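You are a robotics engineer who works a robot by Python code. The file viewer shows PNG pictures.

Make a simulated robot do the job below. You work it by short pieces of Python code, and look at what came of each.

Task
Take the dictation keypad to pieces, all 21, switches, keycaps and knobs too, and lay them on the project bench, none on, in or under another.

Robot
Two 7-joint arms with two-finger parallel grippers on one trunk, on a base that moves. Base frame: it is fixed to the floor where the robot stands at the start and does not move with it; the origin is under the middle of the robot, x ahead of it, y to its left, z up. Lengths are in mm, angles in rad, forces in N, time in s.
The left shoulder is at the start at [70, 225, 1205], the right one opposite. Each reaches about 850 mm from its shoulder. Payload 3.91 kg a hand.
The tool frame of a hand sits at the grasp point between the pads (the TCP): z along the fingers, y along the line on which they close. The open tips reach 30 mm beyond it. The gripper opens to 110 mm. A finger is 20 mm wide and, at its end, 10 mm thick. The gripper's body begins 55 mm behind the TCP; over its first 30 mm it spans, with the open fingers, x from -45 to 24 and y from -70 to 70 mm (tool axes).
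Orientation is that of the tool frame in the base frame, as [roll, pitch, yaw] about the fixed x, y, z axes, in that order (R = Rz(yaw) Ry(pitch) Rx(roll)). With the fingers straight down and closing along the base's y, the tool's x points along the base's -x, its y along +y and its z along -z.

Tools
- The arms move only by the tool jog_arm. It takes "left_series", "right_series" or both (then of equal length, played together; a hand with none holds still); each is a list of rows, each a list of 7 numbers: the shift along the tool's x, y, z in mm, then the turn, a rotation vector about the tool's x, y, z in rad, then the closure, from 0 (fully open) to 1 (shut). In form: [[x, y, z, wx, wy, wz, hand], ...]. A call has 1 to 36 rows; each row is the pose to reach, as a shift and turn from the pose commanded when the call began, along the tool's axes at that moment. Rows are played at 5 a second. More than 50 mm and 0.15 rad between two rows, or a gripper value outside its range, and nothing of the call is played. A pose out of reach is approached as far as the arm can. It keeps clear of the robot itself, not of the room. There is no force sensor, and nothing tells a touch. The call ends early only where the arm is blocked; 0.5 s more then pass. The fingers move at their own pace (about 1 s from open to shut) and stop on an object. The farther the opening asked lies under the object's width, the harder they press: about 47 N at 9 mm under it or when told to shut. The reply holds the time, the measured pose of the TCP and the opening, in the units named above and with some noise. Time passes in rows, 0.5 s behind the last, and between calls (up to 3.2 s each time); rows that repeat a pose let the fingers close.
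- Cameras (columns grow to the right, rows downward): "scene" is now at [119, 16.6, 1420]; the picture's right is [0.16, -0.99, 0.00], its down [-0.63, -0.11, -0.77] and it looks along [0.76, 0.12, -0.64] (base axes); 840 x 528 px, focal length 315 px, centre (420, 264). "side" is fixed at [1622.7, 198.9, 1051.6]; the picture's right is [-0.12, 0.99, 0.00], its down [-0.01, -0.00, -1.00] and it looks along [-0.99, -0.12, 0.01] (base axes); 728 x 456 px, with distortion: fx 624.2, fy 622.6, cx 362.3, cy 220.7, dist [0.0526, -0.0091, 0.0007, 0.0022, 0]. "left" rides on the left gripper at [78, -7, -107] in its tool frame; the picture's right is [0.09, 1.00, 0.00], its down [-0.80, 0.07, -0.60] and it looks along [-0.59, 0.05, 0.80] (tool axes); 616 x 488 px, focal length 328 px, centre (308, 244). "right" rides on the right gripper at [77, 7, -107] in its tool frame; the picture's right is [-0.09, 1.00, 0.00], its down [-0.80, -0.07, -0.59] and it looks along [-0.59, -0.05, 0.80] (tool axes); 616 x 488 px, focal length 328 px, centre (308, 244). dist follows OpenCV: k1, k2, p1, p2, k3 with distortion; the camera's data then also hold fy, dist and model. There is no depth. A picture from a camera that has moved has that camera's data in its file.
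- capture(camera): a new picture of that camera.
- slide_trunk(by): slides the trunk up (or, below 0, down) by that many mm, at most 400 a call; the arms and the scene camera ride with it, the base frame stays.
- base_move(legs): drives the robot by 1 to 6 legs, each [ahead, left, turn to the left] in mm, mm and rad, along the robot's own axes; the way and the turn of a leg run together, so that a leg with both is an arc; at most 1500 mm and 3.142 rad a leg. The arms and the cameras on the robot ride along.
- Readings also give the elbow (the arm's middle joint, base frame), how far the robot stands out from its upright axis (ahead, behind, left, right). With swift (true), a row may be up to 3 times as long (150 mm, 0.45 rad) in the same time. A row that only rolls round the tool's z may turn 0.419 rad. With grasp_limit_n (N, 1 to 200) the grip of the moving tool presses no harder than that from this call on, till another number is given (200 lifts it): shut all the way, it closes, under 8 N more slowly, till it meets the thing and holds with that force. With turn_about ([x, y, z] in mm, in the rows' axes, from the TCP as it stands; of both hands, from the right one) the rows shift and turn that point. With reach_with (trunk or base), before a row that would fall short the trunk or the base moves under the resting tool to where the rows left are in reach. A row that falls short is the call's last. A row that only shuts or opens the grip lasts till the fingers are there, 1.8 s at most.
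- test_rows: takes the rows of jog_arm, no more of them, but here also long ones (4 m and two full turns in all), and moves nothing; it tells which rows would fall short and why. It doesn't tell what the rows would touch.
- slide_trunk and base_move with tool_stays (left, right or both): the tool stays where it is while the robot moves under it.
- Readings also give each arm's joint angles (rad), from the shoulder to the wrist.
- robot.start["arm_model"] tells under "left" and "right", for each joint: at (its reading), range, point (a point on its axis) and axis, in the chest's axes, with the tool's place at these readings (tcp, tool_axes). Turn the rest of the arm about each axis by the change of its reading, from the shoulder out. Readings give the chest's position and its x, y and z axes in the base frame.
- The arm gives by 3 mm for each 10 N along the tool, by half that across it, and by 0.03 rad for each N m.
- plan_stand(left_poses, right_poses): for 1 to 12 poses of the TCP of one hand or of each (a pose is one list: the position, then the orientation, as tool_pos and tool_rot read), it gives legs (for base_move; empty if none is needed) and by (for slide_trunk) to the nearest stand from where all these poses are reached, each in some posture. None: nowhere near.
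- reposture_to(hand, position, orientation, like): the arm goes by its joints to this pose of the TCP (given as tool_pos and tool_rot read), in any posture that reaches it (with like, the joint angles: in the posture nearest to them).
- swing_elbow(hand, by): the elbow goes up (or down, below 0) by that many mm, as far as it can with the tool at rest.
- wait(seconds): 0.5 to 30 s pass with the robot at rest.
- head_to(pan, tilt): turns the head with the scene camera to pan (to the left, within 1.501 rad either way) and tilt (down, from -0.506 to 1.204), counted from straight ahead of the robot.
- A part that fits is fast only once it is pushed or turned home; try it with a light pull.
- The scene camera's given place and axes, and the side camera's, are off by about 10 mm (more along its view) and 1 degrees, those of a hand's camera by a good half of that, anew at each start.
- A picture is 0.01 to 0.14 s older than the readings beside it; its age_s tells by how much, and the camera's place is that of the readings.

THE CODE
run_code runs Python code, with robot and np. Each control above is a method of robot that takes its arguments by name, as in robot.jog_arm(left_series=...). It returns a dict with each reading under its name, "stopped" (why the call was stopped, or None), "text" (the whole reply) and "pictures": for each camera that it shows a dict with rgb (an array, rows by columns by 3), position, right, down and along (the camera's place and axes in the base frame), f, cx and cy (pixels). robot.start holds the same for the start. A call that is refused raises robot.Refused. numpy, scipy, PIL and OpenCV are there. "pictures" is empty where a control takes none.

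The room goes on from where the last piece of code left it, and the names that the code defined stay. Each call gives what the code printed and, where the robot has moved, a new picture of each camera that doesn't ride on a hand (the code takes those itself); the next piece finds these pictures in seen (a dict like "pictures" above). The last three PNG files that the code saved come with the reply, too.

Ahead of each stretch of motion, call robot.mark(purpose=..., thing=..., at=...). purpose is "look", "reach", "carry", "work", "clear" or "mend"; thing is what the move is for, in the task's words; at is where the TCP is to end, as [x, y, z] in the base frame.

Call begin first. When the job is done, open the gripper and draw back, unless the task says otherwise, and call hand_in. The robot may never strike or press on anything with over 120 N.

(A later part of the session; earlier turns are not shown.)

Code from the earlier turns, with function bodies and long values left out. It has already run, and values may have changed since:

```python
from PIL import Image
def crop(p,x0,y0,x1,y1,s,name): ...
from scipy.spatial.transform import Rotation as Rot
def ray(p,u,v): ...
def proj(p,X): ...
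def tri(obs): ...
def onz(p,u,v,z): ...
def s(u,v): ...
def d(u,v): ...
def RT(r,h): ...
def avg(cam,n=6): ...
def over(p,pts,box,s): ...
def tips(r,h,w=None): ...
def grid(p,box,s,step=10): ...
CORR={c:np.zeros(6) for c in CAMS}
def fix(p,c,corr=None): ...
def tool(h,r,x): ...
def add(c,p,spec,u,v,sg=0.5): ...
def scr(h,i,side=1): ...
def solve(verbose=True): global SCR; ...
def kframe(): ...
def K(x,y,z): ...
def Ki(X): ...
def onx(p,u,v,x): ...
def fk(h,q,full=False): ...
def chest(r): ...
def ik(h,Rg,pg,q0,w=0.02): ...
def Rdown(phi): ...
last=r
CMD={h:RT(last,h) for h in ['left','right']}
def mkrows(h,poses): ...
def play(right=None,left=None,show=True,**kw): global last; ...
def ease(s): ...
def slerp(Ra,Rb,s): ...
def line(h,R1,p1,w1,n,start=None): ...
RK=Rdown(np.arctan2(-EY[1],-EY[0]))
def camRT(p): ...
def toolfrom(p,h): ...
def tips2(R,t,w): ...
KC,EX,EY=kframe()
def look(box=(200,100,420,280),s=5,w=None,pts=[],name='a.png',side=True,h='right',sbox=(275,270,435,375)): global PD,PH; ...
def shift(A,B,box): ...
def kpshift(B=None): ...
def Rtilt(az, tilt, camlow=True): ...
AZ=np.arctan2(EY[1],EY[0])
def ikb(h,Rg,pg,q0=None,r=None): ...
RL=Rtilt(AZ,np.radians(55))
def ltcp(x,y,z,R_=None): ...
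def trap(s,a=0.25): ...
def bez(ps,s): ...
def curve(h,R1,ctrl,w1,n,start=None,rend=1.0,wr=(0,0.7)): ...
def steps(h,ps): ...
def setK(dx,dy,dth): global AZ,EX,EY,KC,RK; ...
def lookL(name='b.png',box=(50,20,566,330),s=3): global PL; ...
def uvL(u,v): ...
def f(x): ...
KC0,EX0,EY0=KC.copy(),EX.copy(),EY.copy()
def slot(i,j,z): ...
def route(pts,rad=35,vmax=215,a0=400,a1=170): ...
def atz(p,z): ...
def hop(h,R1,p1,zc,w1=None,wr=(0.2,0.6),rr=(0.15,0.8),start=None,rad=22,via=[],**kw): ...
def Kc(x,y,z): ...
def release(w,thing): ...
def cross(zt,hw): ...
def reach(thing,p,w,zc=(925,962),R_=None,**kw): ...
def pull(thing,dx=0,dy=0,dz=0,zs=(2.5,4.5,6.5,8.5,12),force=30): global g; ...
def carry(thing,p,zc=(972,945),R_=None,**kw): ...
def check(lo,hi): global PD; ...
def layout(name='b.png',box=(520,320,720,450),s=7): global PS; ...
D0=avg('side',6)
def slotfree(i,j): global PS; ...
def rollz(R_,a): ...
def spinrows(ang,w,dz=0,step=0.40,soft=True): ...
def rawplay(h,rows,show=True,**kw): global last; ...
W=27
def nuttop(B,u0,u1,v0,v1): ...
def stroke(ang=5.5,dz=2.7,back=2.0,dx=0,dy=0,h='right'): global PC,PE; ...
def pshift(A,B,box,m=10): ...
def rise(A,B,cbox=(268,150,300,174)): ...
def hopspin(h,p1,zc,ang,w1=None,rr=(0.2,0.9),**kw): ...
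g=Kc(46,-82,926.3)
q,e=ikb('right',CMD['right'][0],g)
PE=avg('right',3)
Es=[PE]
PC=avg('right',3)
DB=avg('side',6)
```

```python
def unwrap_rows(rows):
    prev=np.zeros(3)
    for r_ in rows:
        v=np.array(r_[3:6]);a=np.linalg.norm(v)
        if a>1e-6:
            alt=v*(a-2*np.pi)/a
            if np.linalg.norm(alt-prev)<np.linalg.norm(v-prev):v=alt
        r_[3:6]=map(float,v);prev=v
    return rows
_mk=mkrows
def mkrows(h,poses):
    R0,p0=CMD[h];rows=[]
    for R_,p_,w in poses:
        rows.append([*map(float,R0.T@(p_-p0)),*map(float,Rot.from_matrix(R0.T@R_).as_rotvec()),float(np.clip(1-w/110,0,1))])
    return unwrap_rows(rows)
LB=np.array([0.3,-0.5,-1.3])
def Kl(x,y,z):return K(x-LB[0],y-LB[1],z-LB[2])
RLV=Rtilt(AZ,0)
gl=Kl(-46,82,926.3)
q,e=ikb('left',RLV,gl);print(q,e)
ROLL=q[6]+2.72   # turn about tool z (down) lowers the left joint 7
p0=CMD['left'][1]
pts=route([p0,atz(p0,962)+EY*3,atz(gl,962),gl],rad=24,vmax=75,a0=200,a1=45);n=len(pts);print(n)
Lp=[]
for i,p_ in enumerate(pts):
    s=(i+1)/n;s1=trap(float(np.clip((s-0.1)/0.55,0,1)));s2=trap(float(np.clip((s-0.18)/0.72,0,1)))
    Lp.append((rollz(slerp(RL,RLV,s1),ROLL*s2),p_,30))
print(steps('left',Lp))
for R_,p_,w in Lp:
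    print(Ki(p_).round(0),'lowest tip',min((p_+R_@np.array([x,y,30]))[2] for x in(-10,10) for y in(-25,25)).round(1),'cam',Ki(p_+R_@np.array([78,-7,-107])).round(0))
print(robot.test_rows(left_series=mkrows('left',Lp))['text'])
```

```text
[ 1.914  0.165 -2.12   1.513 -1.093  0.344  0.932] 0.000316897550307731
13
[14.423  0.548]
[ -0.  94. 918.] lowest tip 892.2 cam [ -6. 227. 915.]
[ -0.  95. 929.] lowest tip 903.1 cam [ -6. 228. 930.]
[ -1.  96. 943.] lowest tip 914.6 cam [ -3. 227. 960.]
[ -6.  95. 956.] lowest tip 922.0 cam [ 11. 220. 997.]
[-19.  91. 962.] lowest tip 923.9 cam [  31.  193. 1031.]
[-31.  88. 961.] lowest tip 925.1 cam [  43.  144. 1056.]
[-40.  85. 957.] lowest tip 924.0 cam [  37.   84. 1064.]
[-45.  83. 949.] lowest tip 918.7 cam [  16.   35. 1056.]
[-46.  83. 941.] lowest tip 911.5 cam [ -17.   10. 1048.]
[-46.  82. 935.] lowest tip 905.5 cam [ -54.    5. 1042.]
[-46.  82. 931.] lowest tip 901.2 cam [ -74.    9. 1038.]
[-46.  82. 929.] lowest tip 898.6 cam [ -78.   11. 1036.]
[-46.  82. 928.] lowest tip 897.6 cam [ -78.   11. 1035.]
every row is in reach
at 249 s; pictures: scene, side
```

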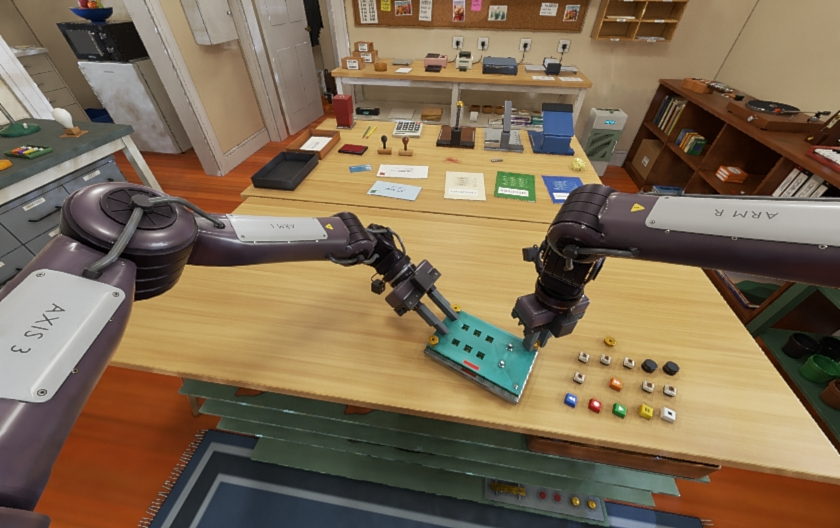

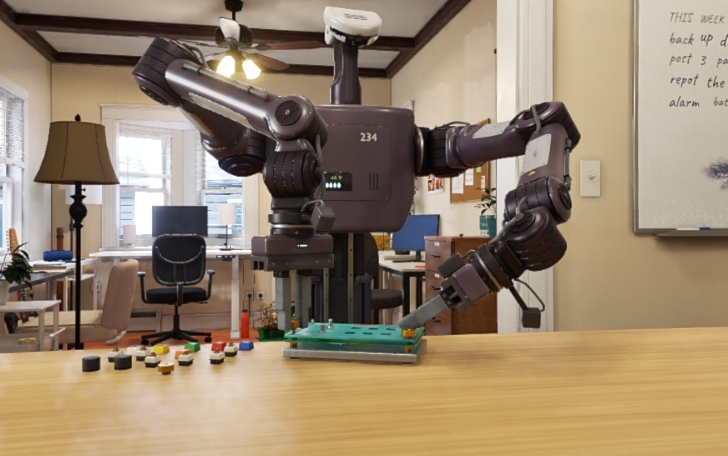

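```python
hov=atz(gl,950)
pts=route([p0,atz(p0,970)+EY*3,atz(gl,970),hov],rad=22,vmax=45,a0=200,a1=45);n=len(pts);print(n)
Lp=[(RL,p0,30)]*2
for i,p_ in enumerate(pts):
    s=(i+1)/n;s1=trap(float(np.clip((s-0.1)/0.6,0,1)));s2=trap(float(np.clip((s-0.2)/0.8,0,1)))
    Lp.append((rollz(slerp(RL,RLV,s1),ROLL*s2),p_,30))
tgt=slot(3,1,889.9)+EY0*8-EX0*3
R0,pr=CMD['right']
rp=[pr+[0,0,3],pr+[0,0,8]]+route([pr+[0,0,8],atz(pr,960),atz(tgt,945),tgt],rad=22,vmax=75,a1=70)
rp+=[tgt]*(len(Lp)-len(rp));Lp+=[Lp[-1]]*(len(rp)-len(Lp));n=len(rp)
Rp=[(slerp(R0,RK,trap(float(np.clip(((i+1)/n-0.15)/0.7,0,1)))),p_,0) for i,p_ in enumerate(rp)]
print(n,steps('left',Lp),steps('right',Rp),Rot.from_matrix(R0.T@RK).as_rotvec())
print(min(min((p_+R_@np.array([x,y,30]))[2] for x in(-10,10) for y in(-25,25)) for R_,p_,w in Lp[6:]))
t_=robot.test_rows(left_series=mkrows('left',Lp),right_series=mkrows('right',Rp))['text'];print(t_)
assert 'every row' in t_ and steps('left',Lp)[1]<0.43
robot.mark(purpose='carry',thing='far right thumb nut',at=tgt.tolist())
play(right=Rp,left=Lp,swift=True)
look(s=4,sbox=(150,290,310,395),name='c.png')
PL=avg('left',3);R_,t_=toolfrom(PL,'left');print(Ki(t_))
over(fix(PL,'left'),[K(-46,82,905.7)]+tips2(R_,t_,last['left_width']),(200,80,420,280),5).save('a.png')
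```

```text
15
18 [8.945 0.429] [14.688  0.261] [0.   0.   2.47]
919.6297057668171
every row is in reach
right t 253.2 K [ 149.6 -167.6  890.5] err [1.6 0.4 0.6] rot [ 0.006 -0.001 -0.003] w 17.7 q [ 1.7   0.6  -2.02  1.19 -1.25  0.24  1.02]
left t 253.2 K [-47.1  81.1 949.9] err [-0.8 -1.4 -0.1] rot [0.006 0.002 0.   ] w 29.9 q [ 2.12  0.06 -2.34  1.57 -0.84  0.54 -2.57]
cam pose K [ 150.2 -167.2  891.1] err [2.2 0.8 1.2]
[-46.464  81.485 949.003]
at 253 s; pictures: scene, side, c.png, a.png
```

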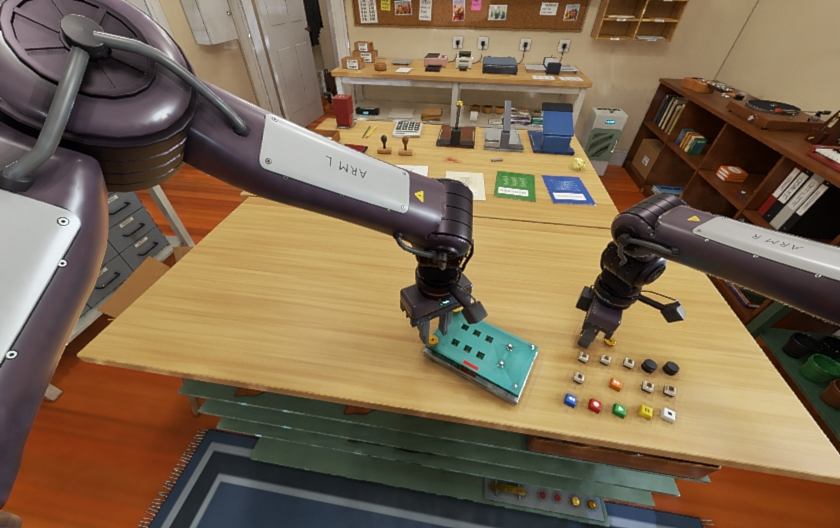

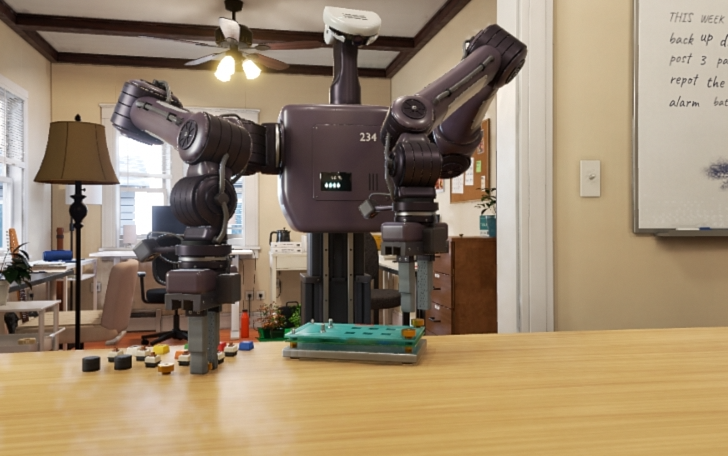

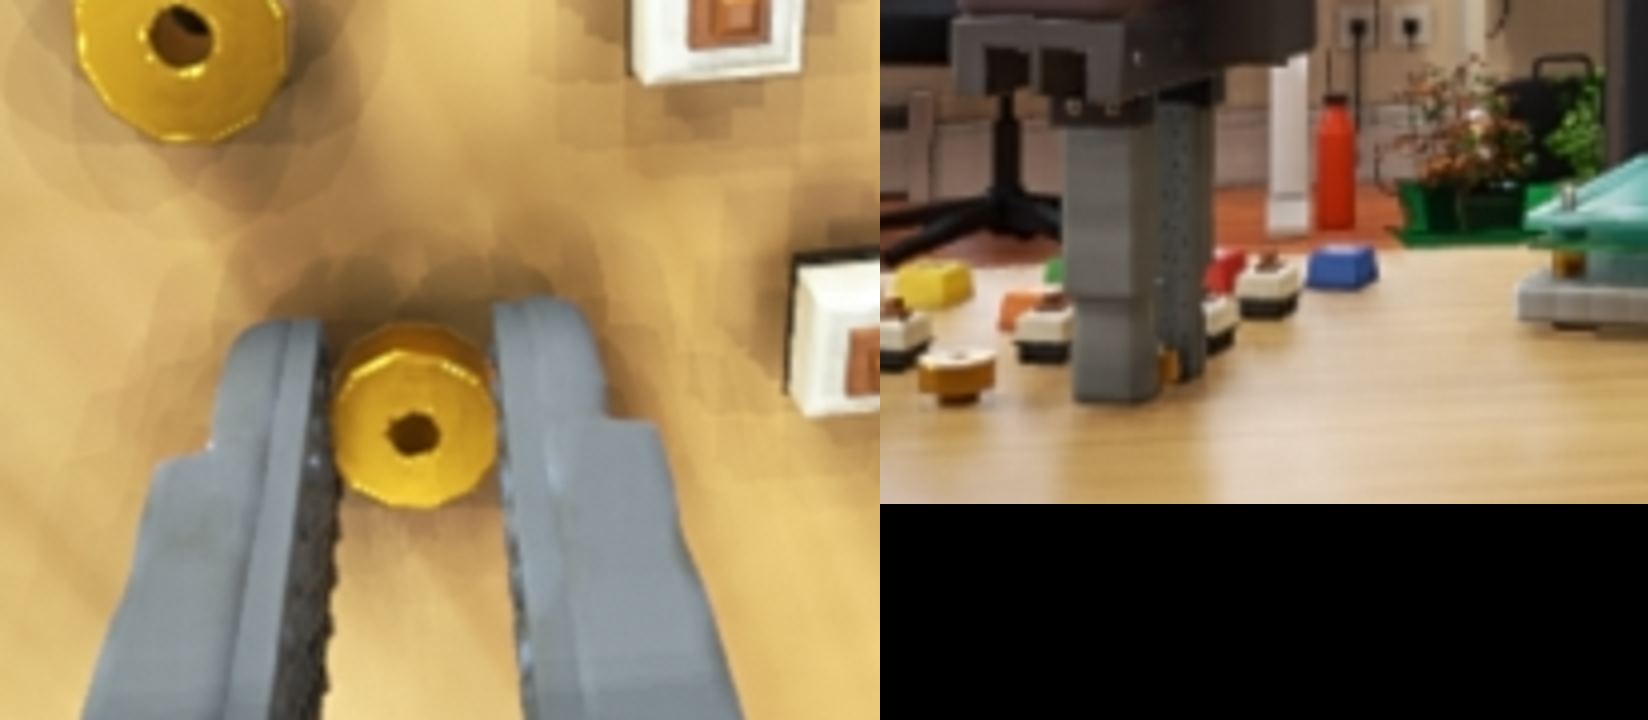

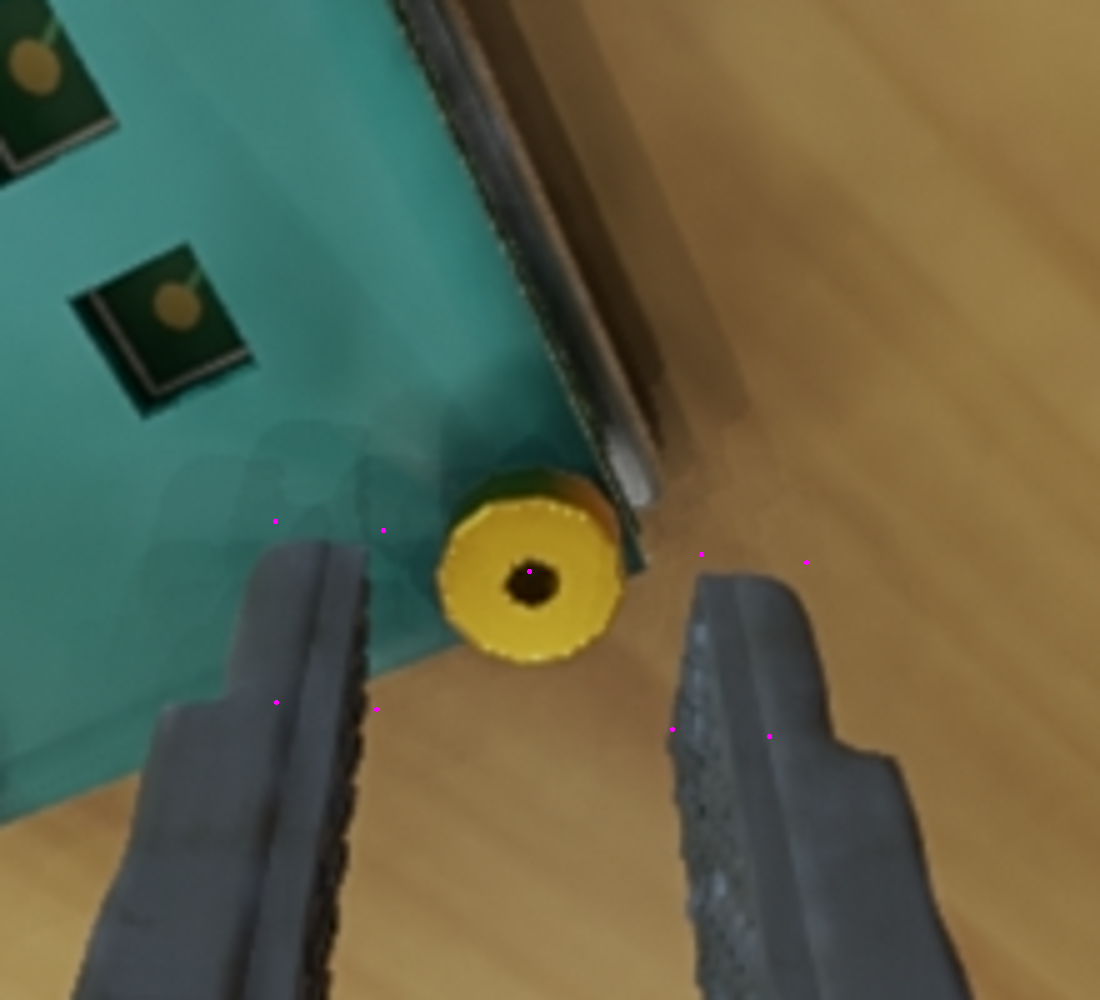

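```python
CORR['left']=CORR['left']+[0,0,0,0.0067,0.0043,0]
LB=np.array([-0.4,-1.0,-0.6])
release(28,'far right thumb nut')
RR=Rtilt(AZ+np.pi,np.radians(25))
def rtcp(x,y,z):return K(x,y,z)-RR@np.array([10,0,30])
Rp=hop('right',RR,rtcp(1.2,-79,895),(948,960),w1=40,wr=(0.25,0.45),rr=(0.2,0.75),vmax=150,a1=120)
Rp+=[(RR,rtcp(1.2,-78.5,891),40),(RR,rtcp(1.2,-78,888.5),40),(RR,rtcp(1.2,-77.8,887),40)]
n=len(Rp);gl=Kl(-46.3,82,926.3)
Lp=line('left',rollz(CMD['left'][0],0.15),gl,28,7);Lp=[(*CMD['left'],30)]*(n-7)+Lp
print(n,steps('right',Rp))
t_=robot.test_rows(left_series=mkrows('left',Lp),right_series=mkrows('right',Rp))['text'];print(t_);assert 'every row' in t_
robot.mark(purpose='reach',thing='near left thumb nut, with the right hand holding the plate',at=gl.tolist())
play(right=Rp,left=Lp)
def crossL(zt,hw):
    R_,t_=toolfrom(avg('left',1),'left')
    return [t_+R_@np.array([x,y,zt]) for x,y in [(0,0),(hw,0),(-hw,0),(0,hw),(0,-hw)]]
look(s=4,h='left',pts=crossL(926.3-905.7,9.75));kpshift()
R_,t_=RT(last,'right');print(Ki(t_+R_@np.array([10,0,30])))
PH=avg('right',3);grid(PH,(50,20,566,330),3).save('b.png')
```

```text
16 [27.695  0.081]
every row is in reach
right t 258.1 K [ -0.3 -82.7 925. ] err [-1.5 -1.3  6.6] rot [ 0.002 -0.003  0.005] w 39.8 q [ 1.75  0.93 -1.95  1.93 -0.88  0.09  1.42]
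left t 258.1 K [-46.6  81.5 926. ] err [-0.7 -1.5 -0.9] rot [0.005 0.006 0.002] w 28.7 q [ 2.09  0.04 -2.39  1.55 -0.79  0.53 -2.7 ]
cam pose K [-45.1  82.1 925.8] err [ 0.8 -0.9 -1.1]
keypad shift (y,z) right end [ 0.12 -0.09  0.99] left end [0.02 0.09 0.99]
[ -0.222 -79.024 893.594]
at 258 s; pictures: scene, side, a.png, b.png
```

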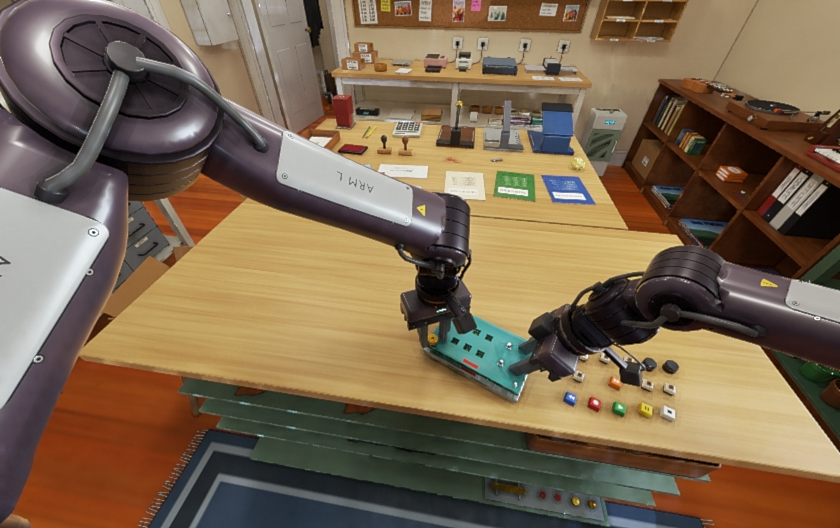

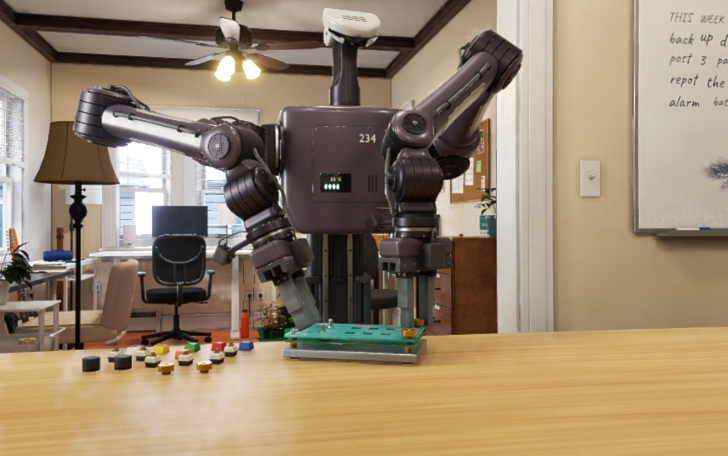

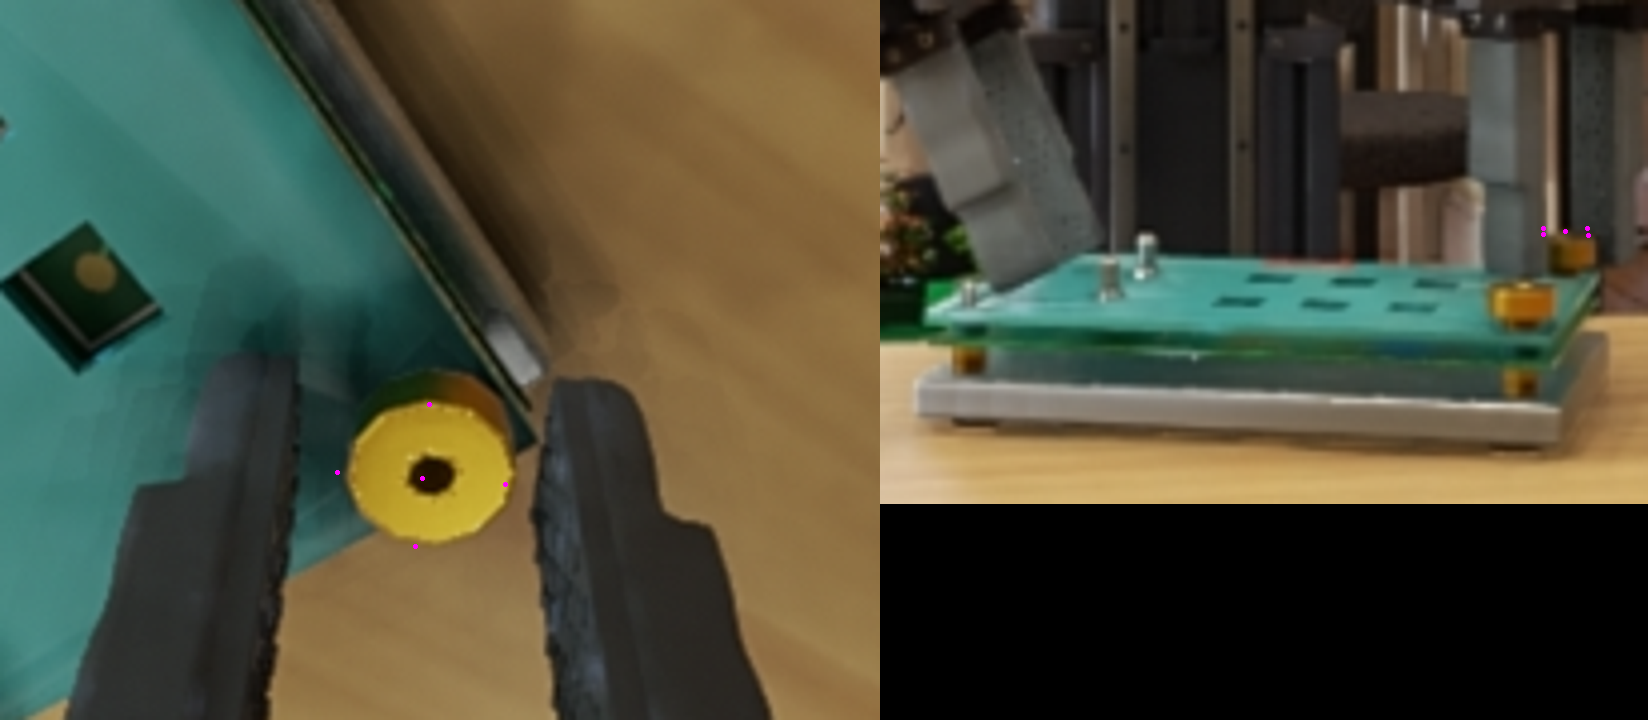

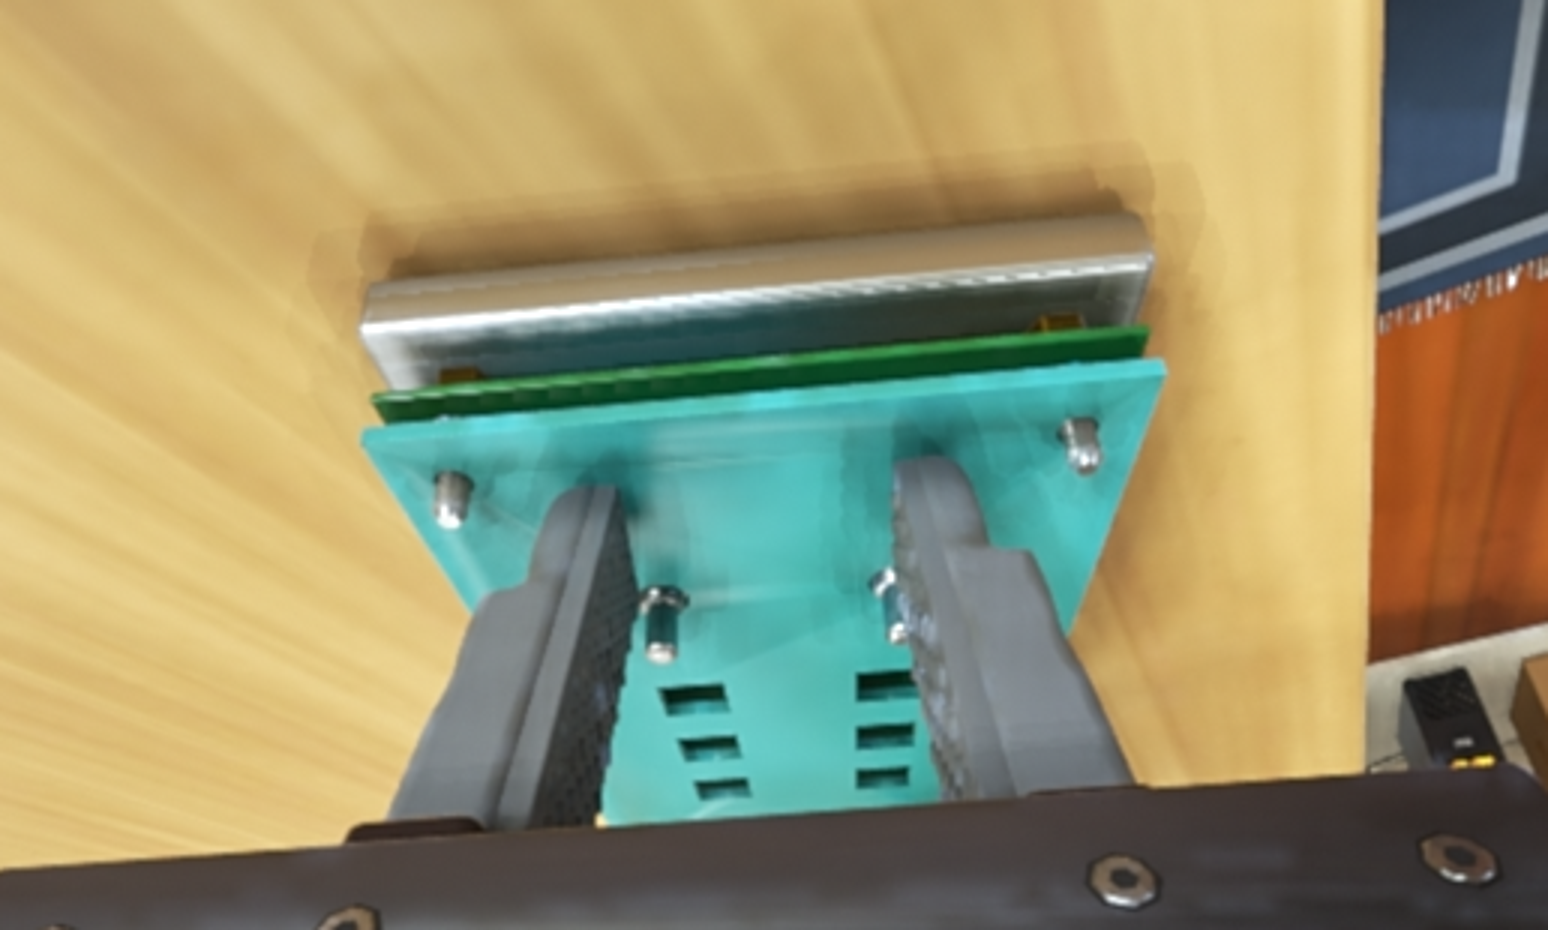

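```python
D0=avg('side',8)
robot.mark(purpose='work',thing='near left thumb nut',at=(gl+[0,0,2]).tolist())
sh=[0.3,1.2]
rows=[[*sh,0,0,0,0,1-28/110],[*sh,0,0,0,0,1.0]]+[[*sh,*r_[2:]] for r_ in spinrows(-5.6,0,dz=0.5,step=0.41)]
print(robot.test_rows(left_series=rows)['text'])
rawplay('left',rows,grasp_limit_n=35)
PE=avg('left',3);Es=[PE];kpshift(avg('side',4))
stroke(ang=5.6,back=0,dz=0.5,h='left');Es+=[PC,PE];kpshift(avg('side',4))
Image.fromarray(np.hstack([grid(x,(240,140,370,260),4) for x in Es])).save('a.png')
```

```text
every row is in reach
left t 262.1 K [-45.7  82.3 927.3] err [ 1.3 -1.2 -0.1] rot [0.    0.001 0.004] w 17.8 q [ 1.8   0.21 -1.96  1.46 -1.25  0.26  2.63]
keypad shift (y,z) right end [ 0.02 -0.01  1.  ] left end [-0.05 -0.01  1.  ]
left t 266.4 K [-48.7  81.9 925.4] err [-1.6 -1.6 -2. ] rot [ 0.005  0.003 -0.001] w 26.5 q [ 2.07  0.05 -2.36  1.55 -0.82  0.51 -2.72]
cam z at grasp 926.0
left t 270.9 K [-47.   81.6 927.3] err [ 0.  -1.9 -0.6] rot [0.005 0.005 0.004] w 17.9 q [ 1.77  0.22 -1.93  1.45 -1.28  0.23  2.62]
cam z at end 926.7
keypad shift (y,z) right end [0.05 0.05 1.  ] left end [0.08 0.06 1.  ]
at 271 s; pictures: scene, side, a.png
```

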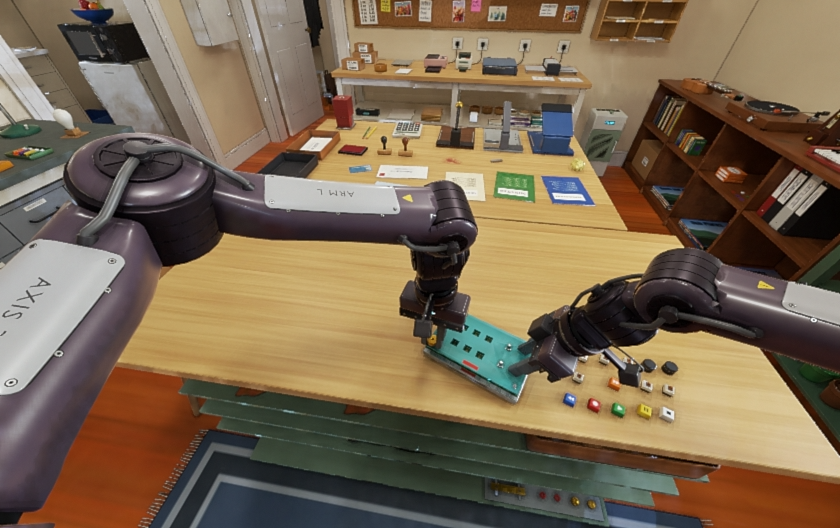

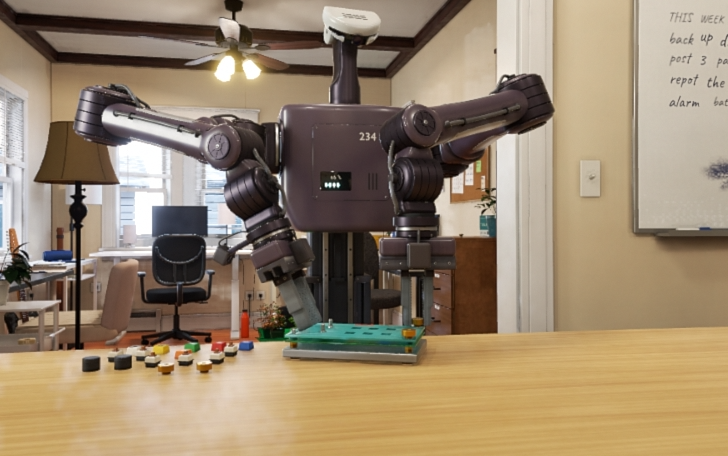

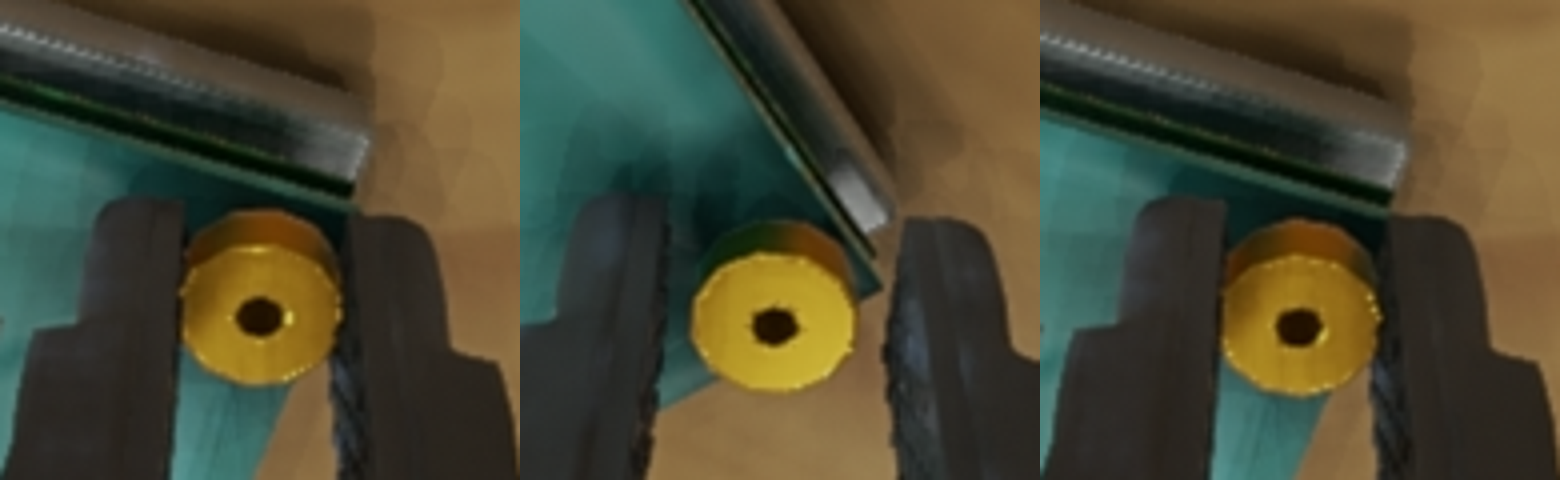

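```python
for k in range(2): stroke(ang=5.6,back=0,dz=0.5,h='left');kpshift(avg('side',4))
rawplay('left',[[0,0,0,0,0,0,1-W/110]]+spinrows(5.6,W,dz=0.3,step=0.41))
PC=avg('left',3);print(toolfrom(PC,'left')[1][2])
rawplay('left',[[0,0,0,0,0,0,1.0]]+spinrows(-4.0,0,dz=3.0,step=0.41))
look(s=4,h='left');DB=avg('side',6);kpshift(DB)
Image.fromarray(np.hstack([grid(x,(392,305,442,345),11) for x in (D0,DB)])).save('b.png')
```

```text
left t 274.8 K [-48.8  81.9 927.8] err [-1.7 -1.6 -0.1] rot [ 0.007  0.001 -0.004] w 26.7 q [ 2.05  0.08 -2.33  1.55 -0.87  0.49 -2.76]
cam z at grasp 927.5
left t 279.0 K [-47.7  81.8 929. ] err [-0.7 -1.7  0.6] rot [-0.002  0.002  0.003] w 17.7 q [ 1.8   0.22 -1.95  1.46 -1.26  0.26  2.63]
cam z at end 928.0
keypad shift (y,z) right end [-0.12  0.06  1.  ] left end [0.09 0.07 0.99]
left t 283.2 K [-47.7  81.6 929. ] err [-0.7 -1.9  0.6] rot [ 0.005  0.003 -0.003] w 26.7 q [ 2.07  0.06 -2.35  1.55 -0.84  0.51 -2.74]
cam z at grasp 928.1
left t 288.3 K [-47.2  82.8 930.3] err [-0.2 -0.7  1.4] rot [ 0.006 -0.001  0.011] w 17.7 q [ 1.82  0.21 -1.97  1.47 -1.25  0.27  2.65]
cam z at end 929.0
keypad shift (y,z) right end [-0.14  0.07  1.  ] left end [0.12 0.06 1.  ]
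left t 292.4 K [-47.   81.4 927.8] err [ 0.  -2.1 -1.4] rot [ 0.006  0.003 -0.005] w 26.7 q [ 2.05  0.07 -2.33  1.54 -0.87  0.5  -2.76]
928.3190864931648
left t 296.0 K [-47.6  83.2 932.2] err [-0.6 -0.3  0. ] rot [ 0.001 -0.002  0.004] w 17.9 q [ 1.81  0.22 -1.96  1.47 -1.25  0.26  1.04]
cam pose K [-46.3  82.2 932.3] err [ 0.7 -1.3  0.1]
keypad shift (y,z) right end [-0.09  0.07  1.  ] left end [ 0.06 -0.22  0.99]
at 296 s; pictures: scene, side, a.png, b.png
```

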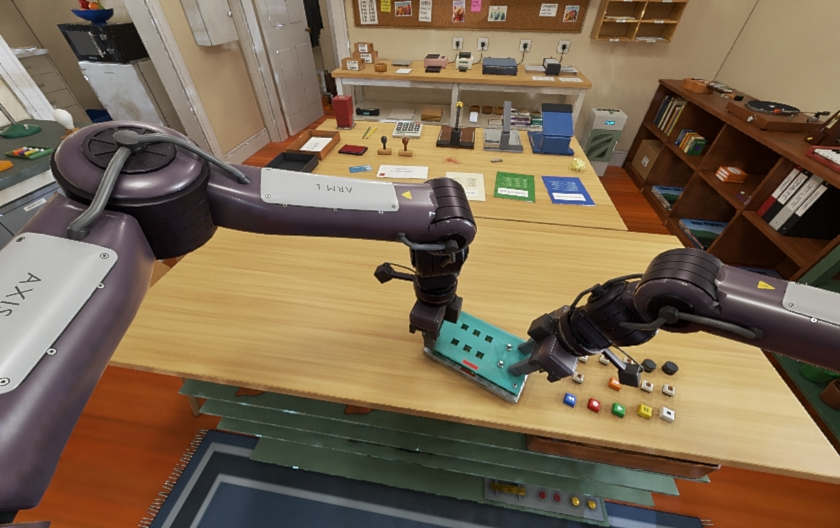

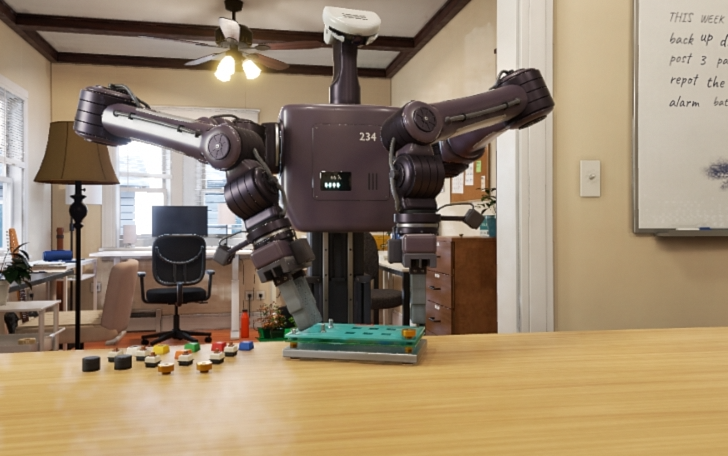

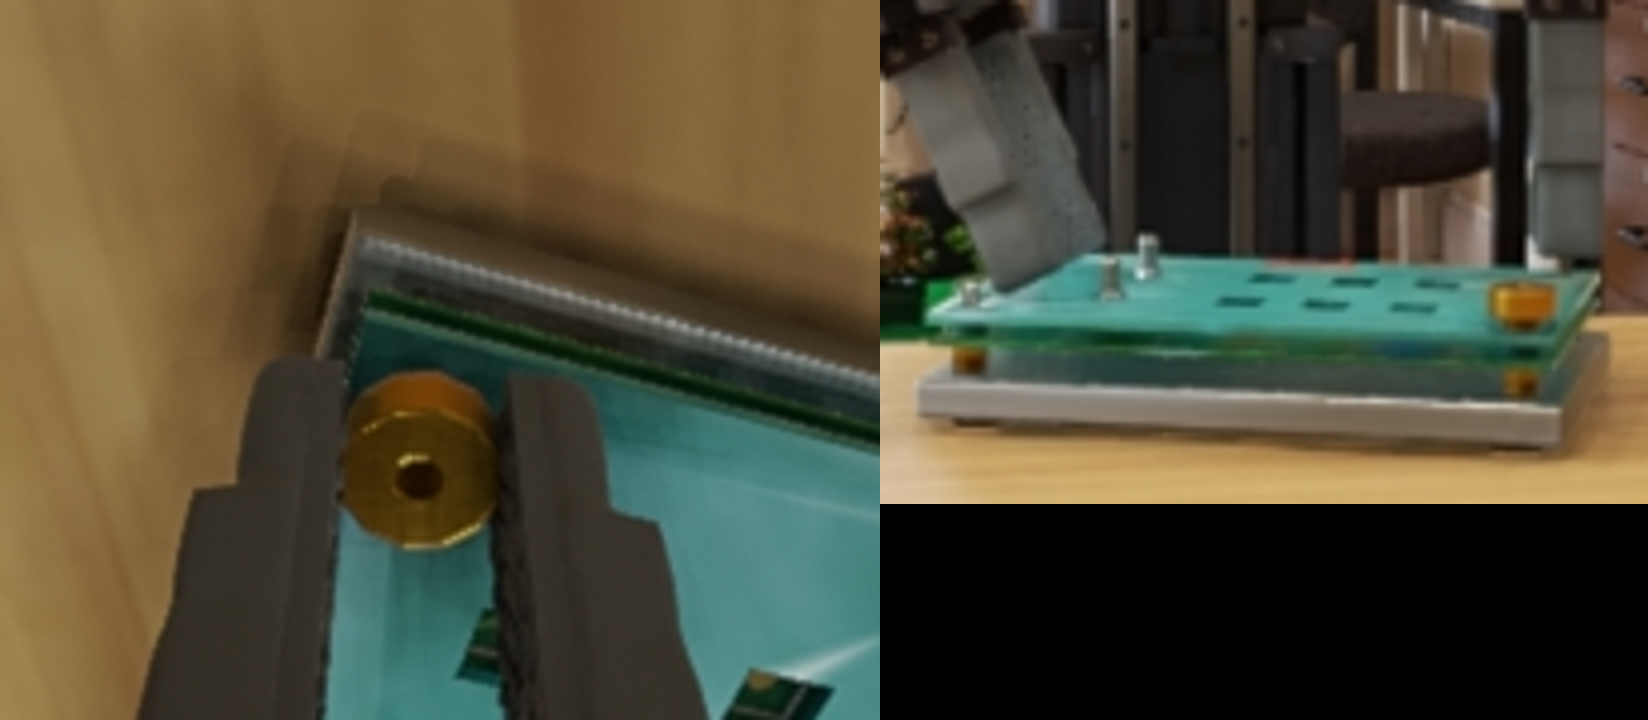

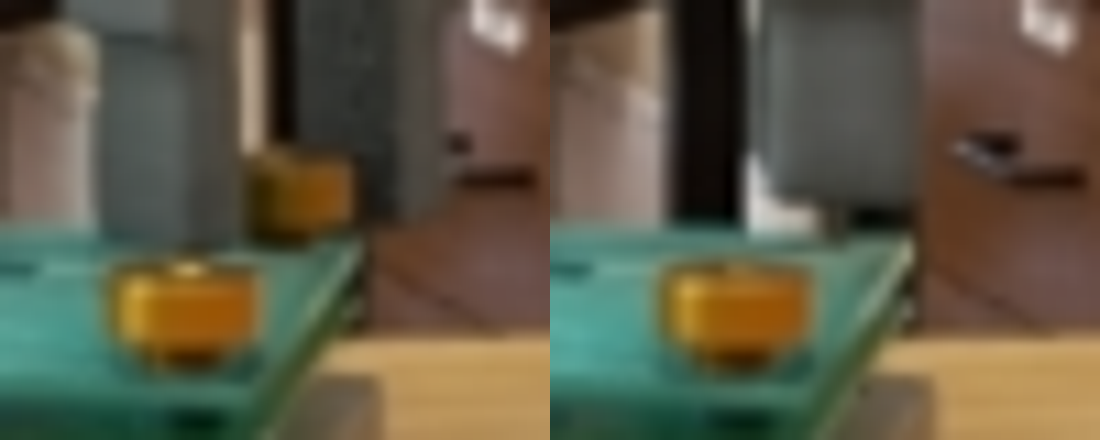

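```python
def releaseL(w,thing):
    R_,p_=CMD['left'];robot.mark(purpose='clear',thing=thing,at=p_.tolist());play(left=[(R_,p_,w)],show=False)
R0,p0=CMD['left']
robot.mark(purpose='work',thing='near left thumb nut',at=(p0+[0,0,8]).tolist())
rawplay('left',[[0,0,-z,0,0,0,1.0] for z in (2,5,8)])
DB=avg('side',4);kpshift(DB)
assert abs(shift(D0,DB,(398,347,430,367))[1])<0.7 and last['left_width']>16
tgt=K(22,187,893.0)
robot.mark(purpose='carry',thing='near left thumb nut',at=tgt.tolist())
rawplay('left',hopspin('left',tgt,(960,945),1.8,rr=(0.05,0.88),vmax=160),swift=True)
look(s=4,h='left',sbox=(400,290,560,395),name='c.png')
releaseL(28,'near left thumb nut')
LB=np.array([-0.2,-1.3,-0.4])
gl=Kl(46,82,926.3)
q,e=ikb('left',CMD['left'][0],gl);print(q,e)
robot.mark(purpose='reach',thing='far left thumb nut',at=gl.tolist())
rawplay('left',hopspin('left',gl,(945,958),q[6]+2.8,rr=(0.1,0.88),vmax=120,a1=90),swift=True)
look(s=4,h='left',pts=crossL(926.3-905.7,9.75));kpshift()
```

```text
left t 297.0 K [-47.2  82.4 941.2] err [-0.2 -1.1  1. ] rot [ 0.002 -0.002  0.001] w 17.9 q [ 1.87  0.21 -2.01  1.49 -1.22  0.32  1.06]
keypad shift (y,z) right end [0.14 0.03 1.  ] left end [ 0.12 -0.23  0.99]
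rows 9 max turn 0.32
left t 299.0 K [ 22.5 186.8 891.8] err [ 0.5 -0.2 -1.2] rot [ 0.001  0.003 -0.001] w 17.9 q [ 1.76  0.09 -2.25  0.98 -1.09  0.51 -1.07]
cam pose K [ 23.7 186.2 891.1] err [ 1.7 -0.8 -1.9]
[ 1.795 -0.113 -2.179  0.917 -1.166  0.537 -0.934] 0.0004478995099749466
rows 12 max turn 0.27
left t 302.6 K [ 47.7  81.1 926.6] err [ 1.5 -2.2 -0.1] rot [0.005 0.003 0.001] w 27.7 q [ 1.88 -0.17 -2.39  0.97 -0.96  0.71 -2.63]
cam pose K [ 45.7  81.2 926.1] err [-0.5 -2.1 -0.6]
keypad shift (y,z) right end [ 0.14 -0.03  1.  ] left end [ 0.05 -0.27  0.98]
at 303 s; pictures: scene, side, c.png, a.png
```

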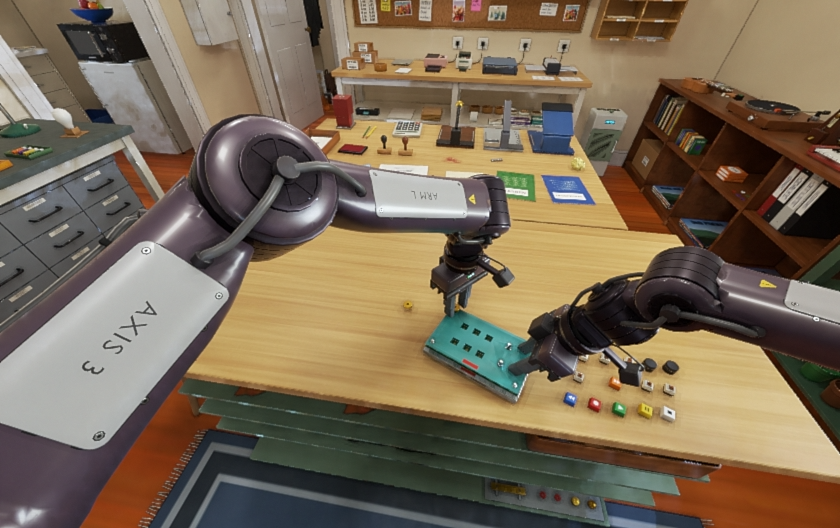

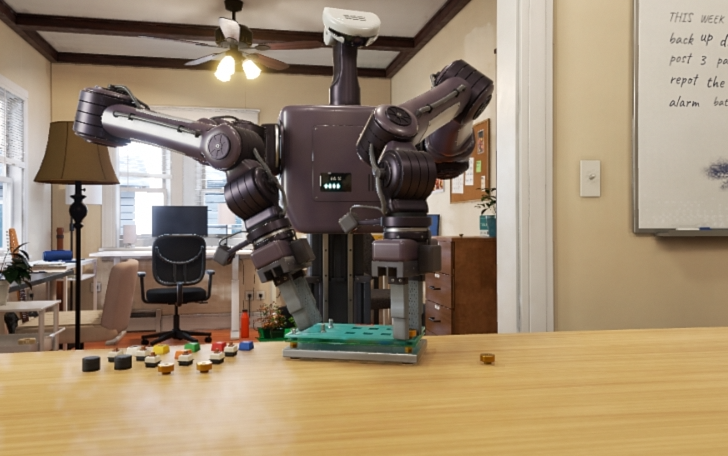

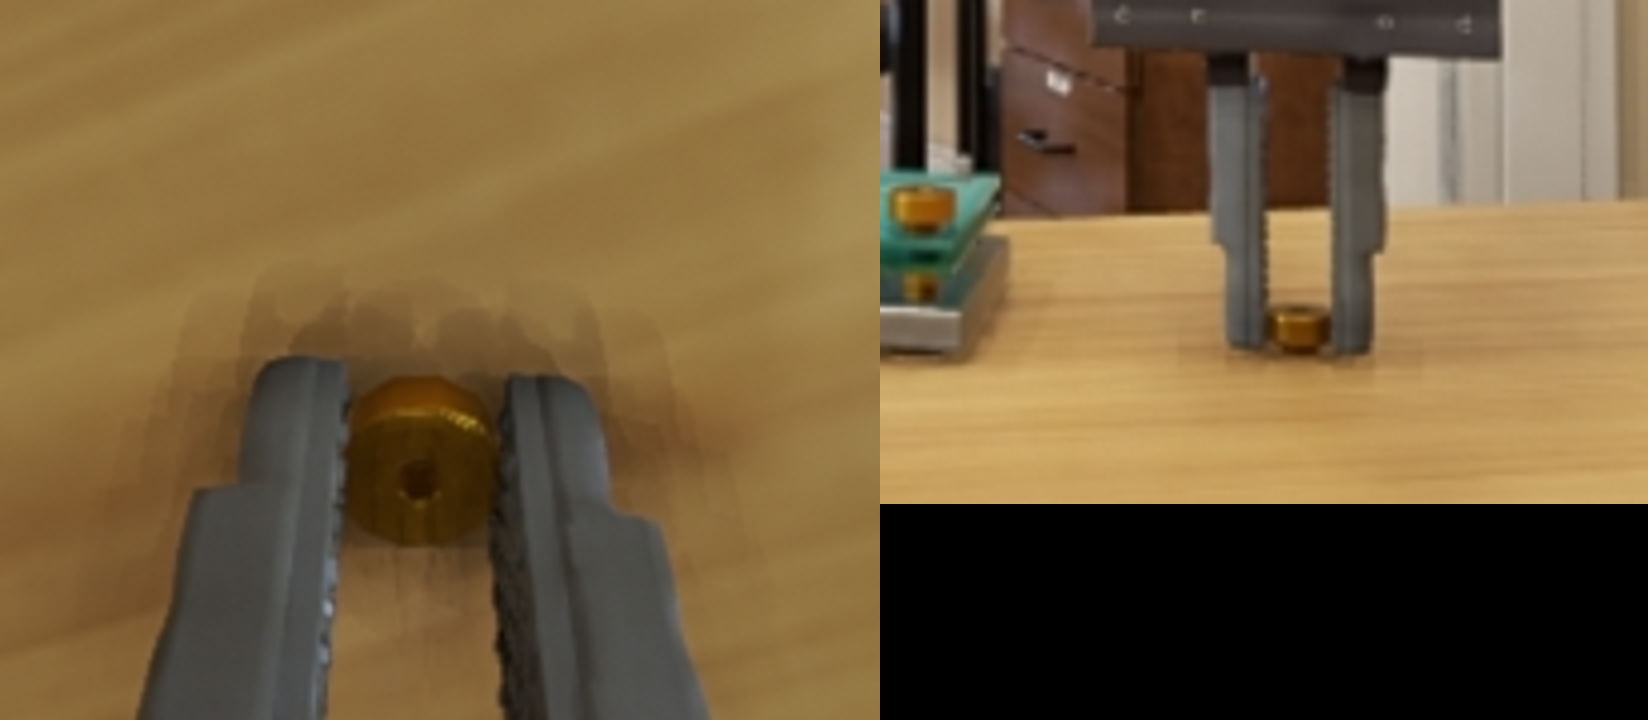

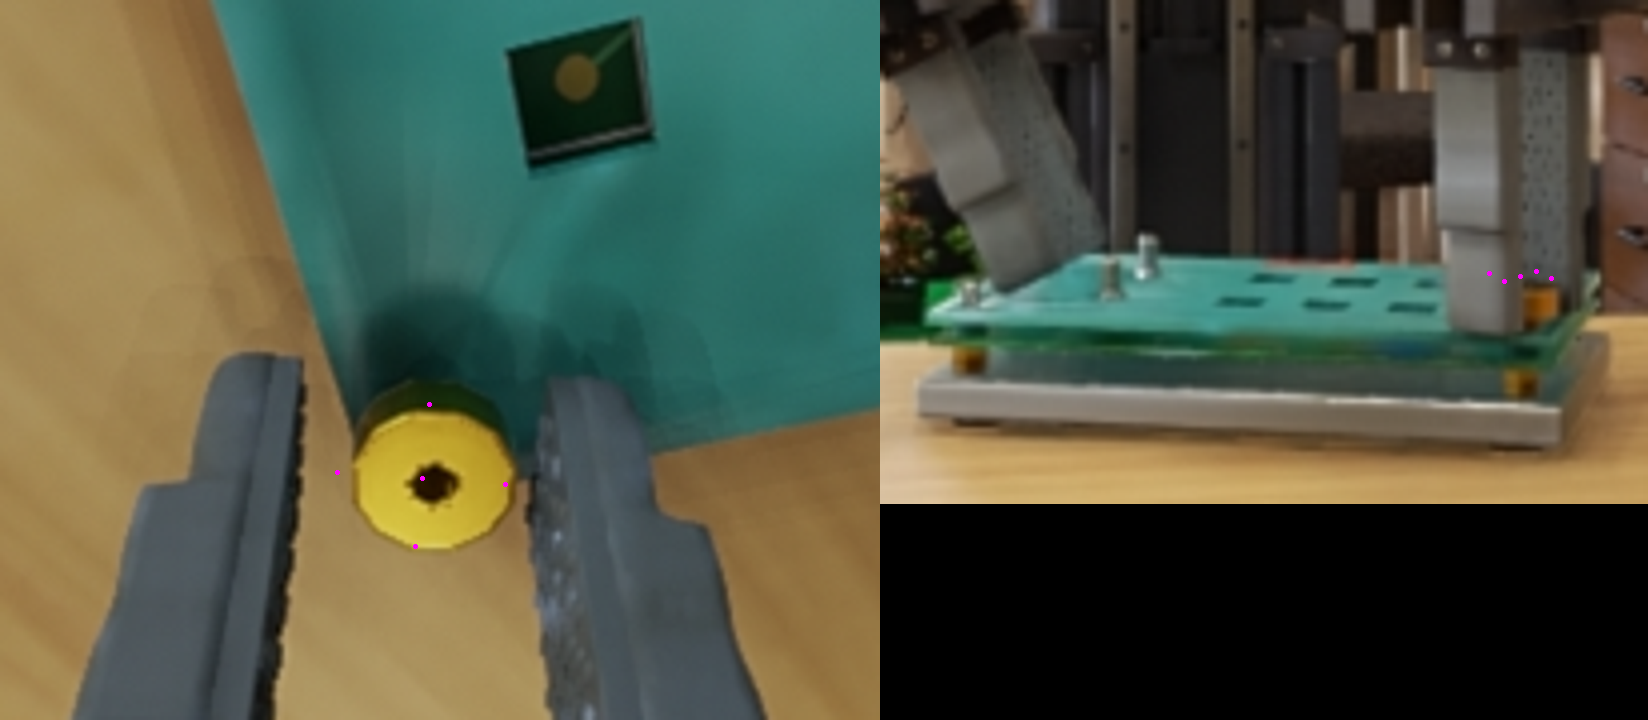

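```python
D0=avg('side',8)
robot.mark(purpose='work',thing='far left thumb nut',at=(gl+[0,0,5]).tolist())
sh=[-0.4,1.3]
rows=[[*sh,0,0,0,0,1-28/110],[*sh,0,0,0,0,1.0]]+[[*sh,*r_[2:]] for r_ in spinrows(-5.6,0,dz=0.5,step=0.41)]
t_=robot.test_rows(left_series=rows)['text'];print(t_);assert 'every row' in t_
rawplay('left',rows,grasp_limit_n=35)
PE=avg('left',3);Es=[PE];kpshift(avg('side',4))
def backonly(dz=0):
    global PC
    rawplay('left',[[0,0,0,0,0,0,1-W/110]]+spinrows(5.6,W,dz=dz,step=0.41));PC=avg('left',3)
backonly();Es.append(PC)
Image.fromarray(np.hstack([grid(x,(240,140,370,260),4) for x in Es])).save('a.png')
```

```text
every row is in reach
left t 306.8 K [ 44.4  82.  927.2] err [-0.7 -2.1  0. ] rot [0.001 0.    0.004] w 17.9 q [ 1.7  -0.11 -2.    0.79 -1.33  0.4   2.65]
keypad shift (y,z) right end [-0.01  0.01  1.  ] left end [ 0.02 -0.02  1.  ]
left t 310.9 K [ 44.1  82.1 927. ] err [-1.  -2.  -0.2] rot [ 0.005 -0.001 -0.003] w 26.8 q [ 1.86 -0.15 -2.34  0.97 -1.01  0.67 -2.67]
at 311 s; pictures: scene, side, a.png
```

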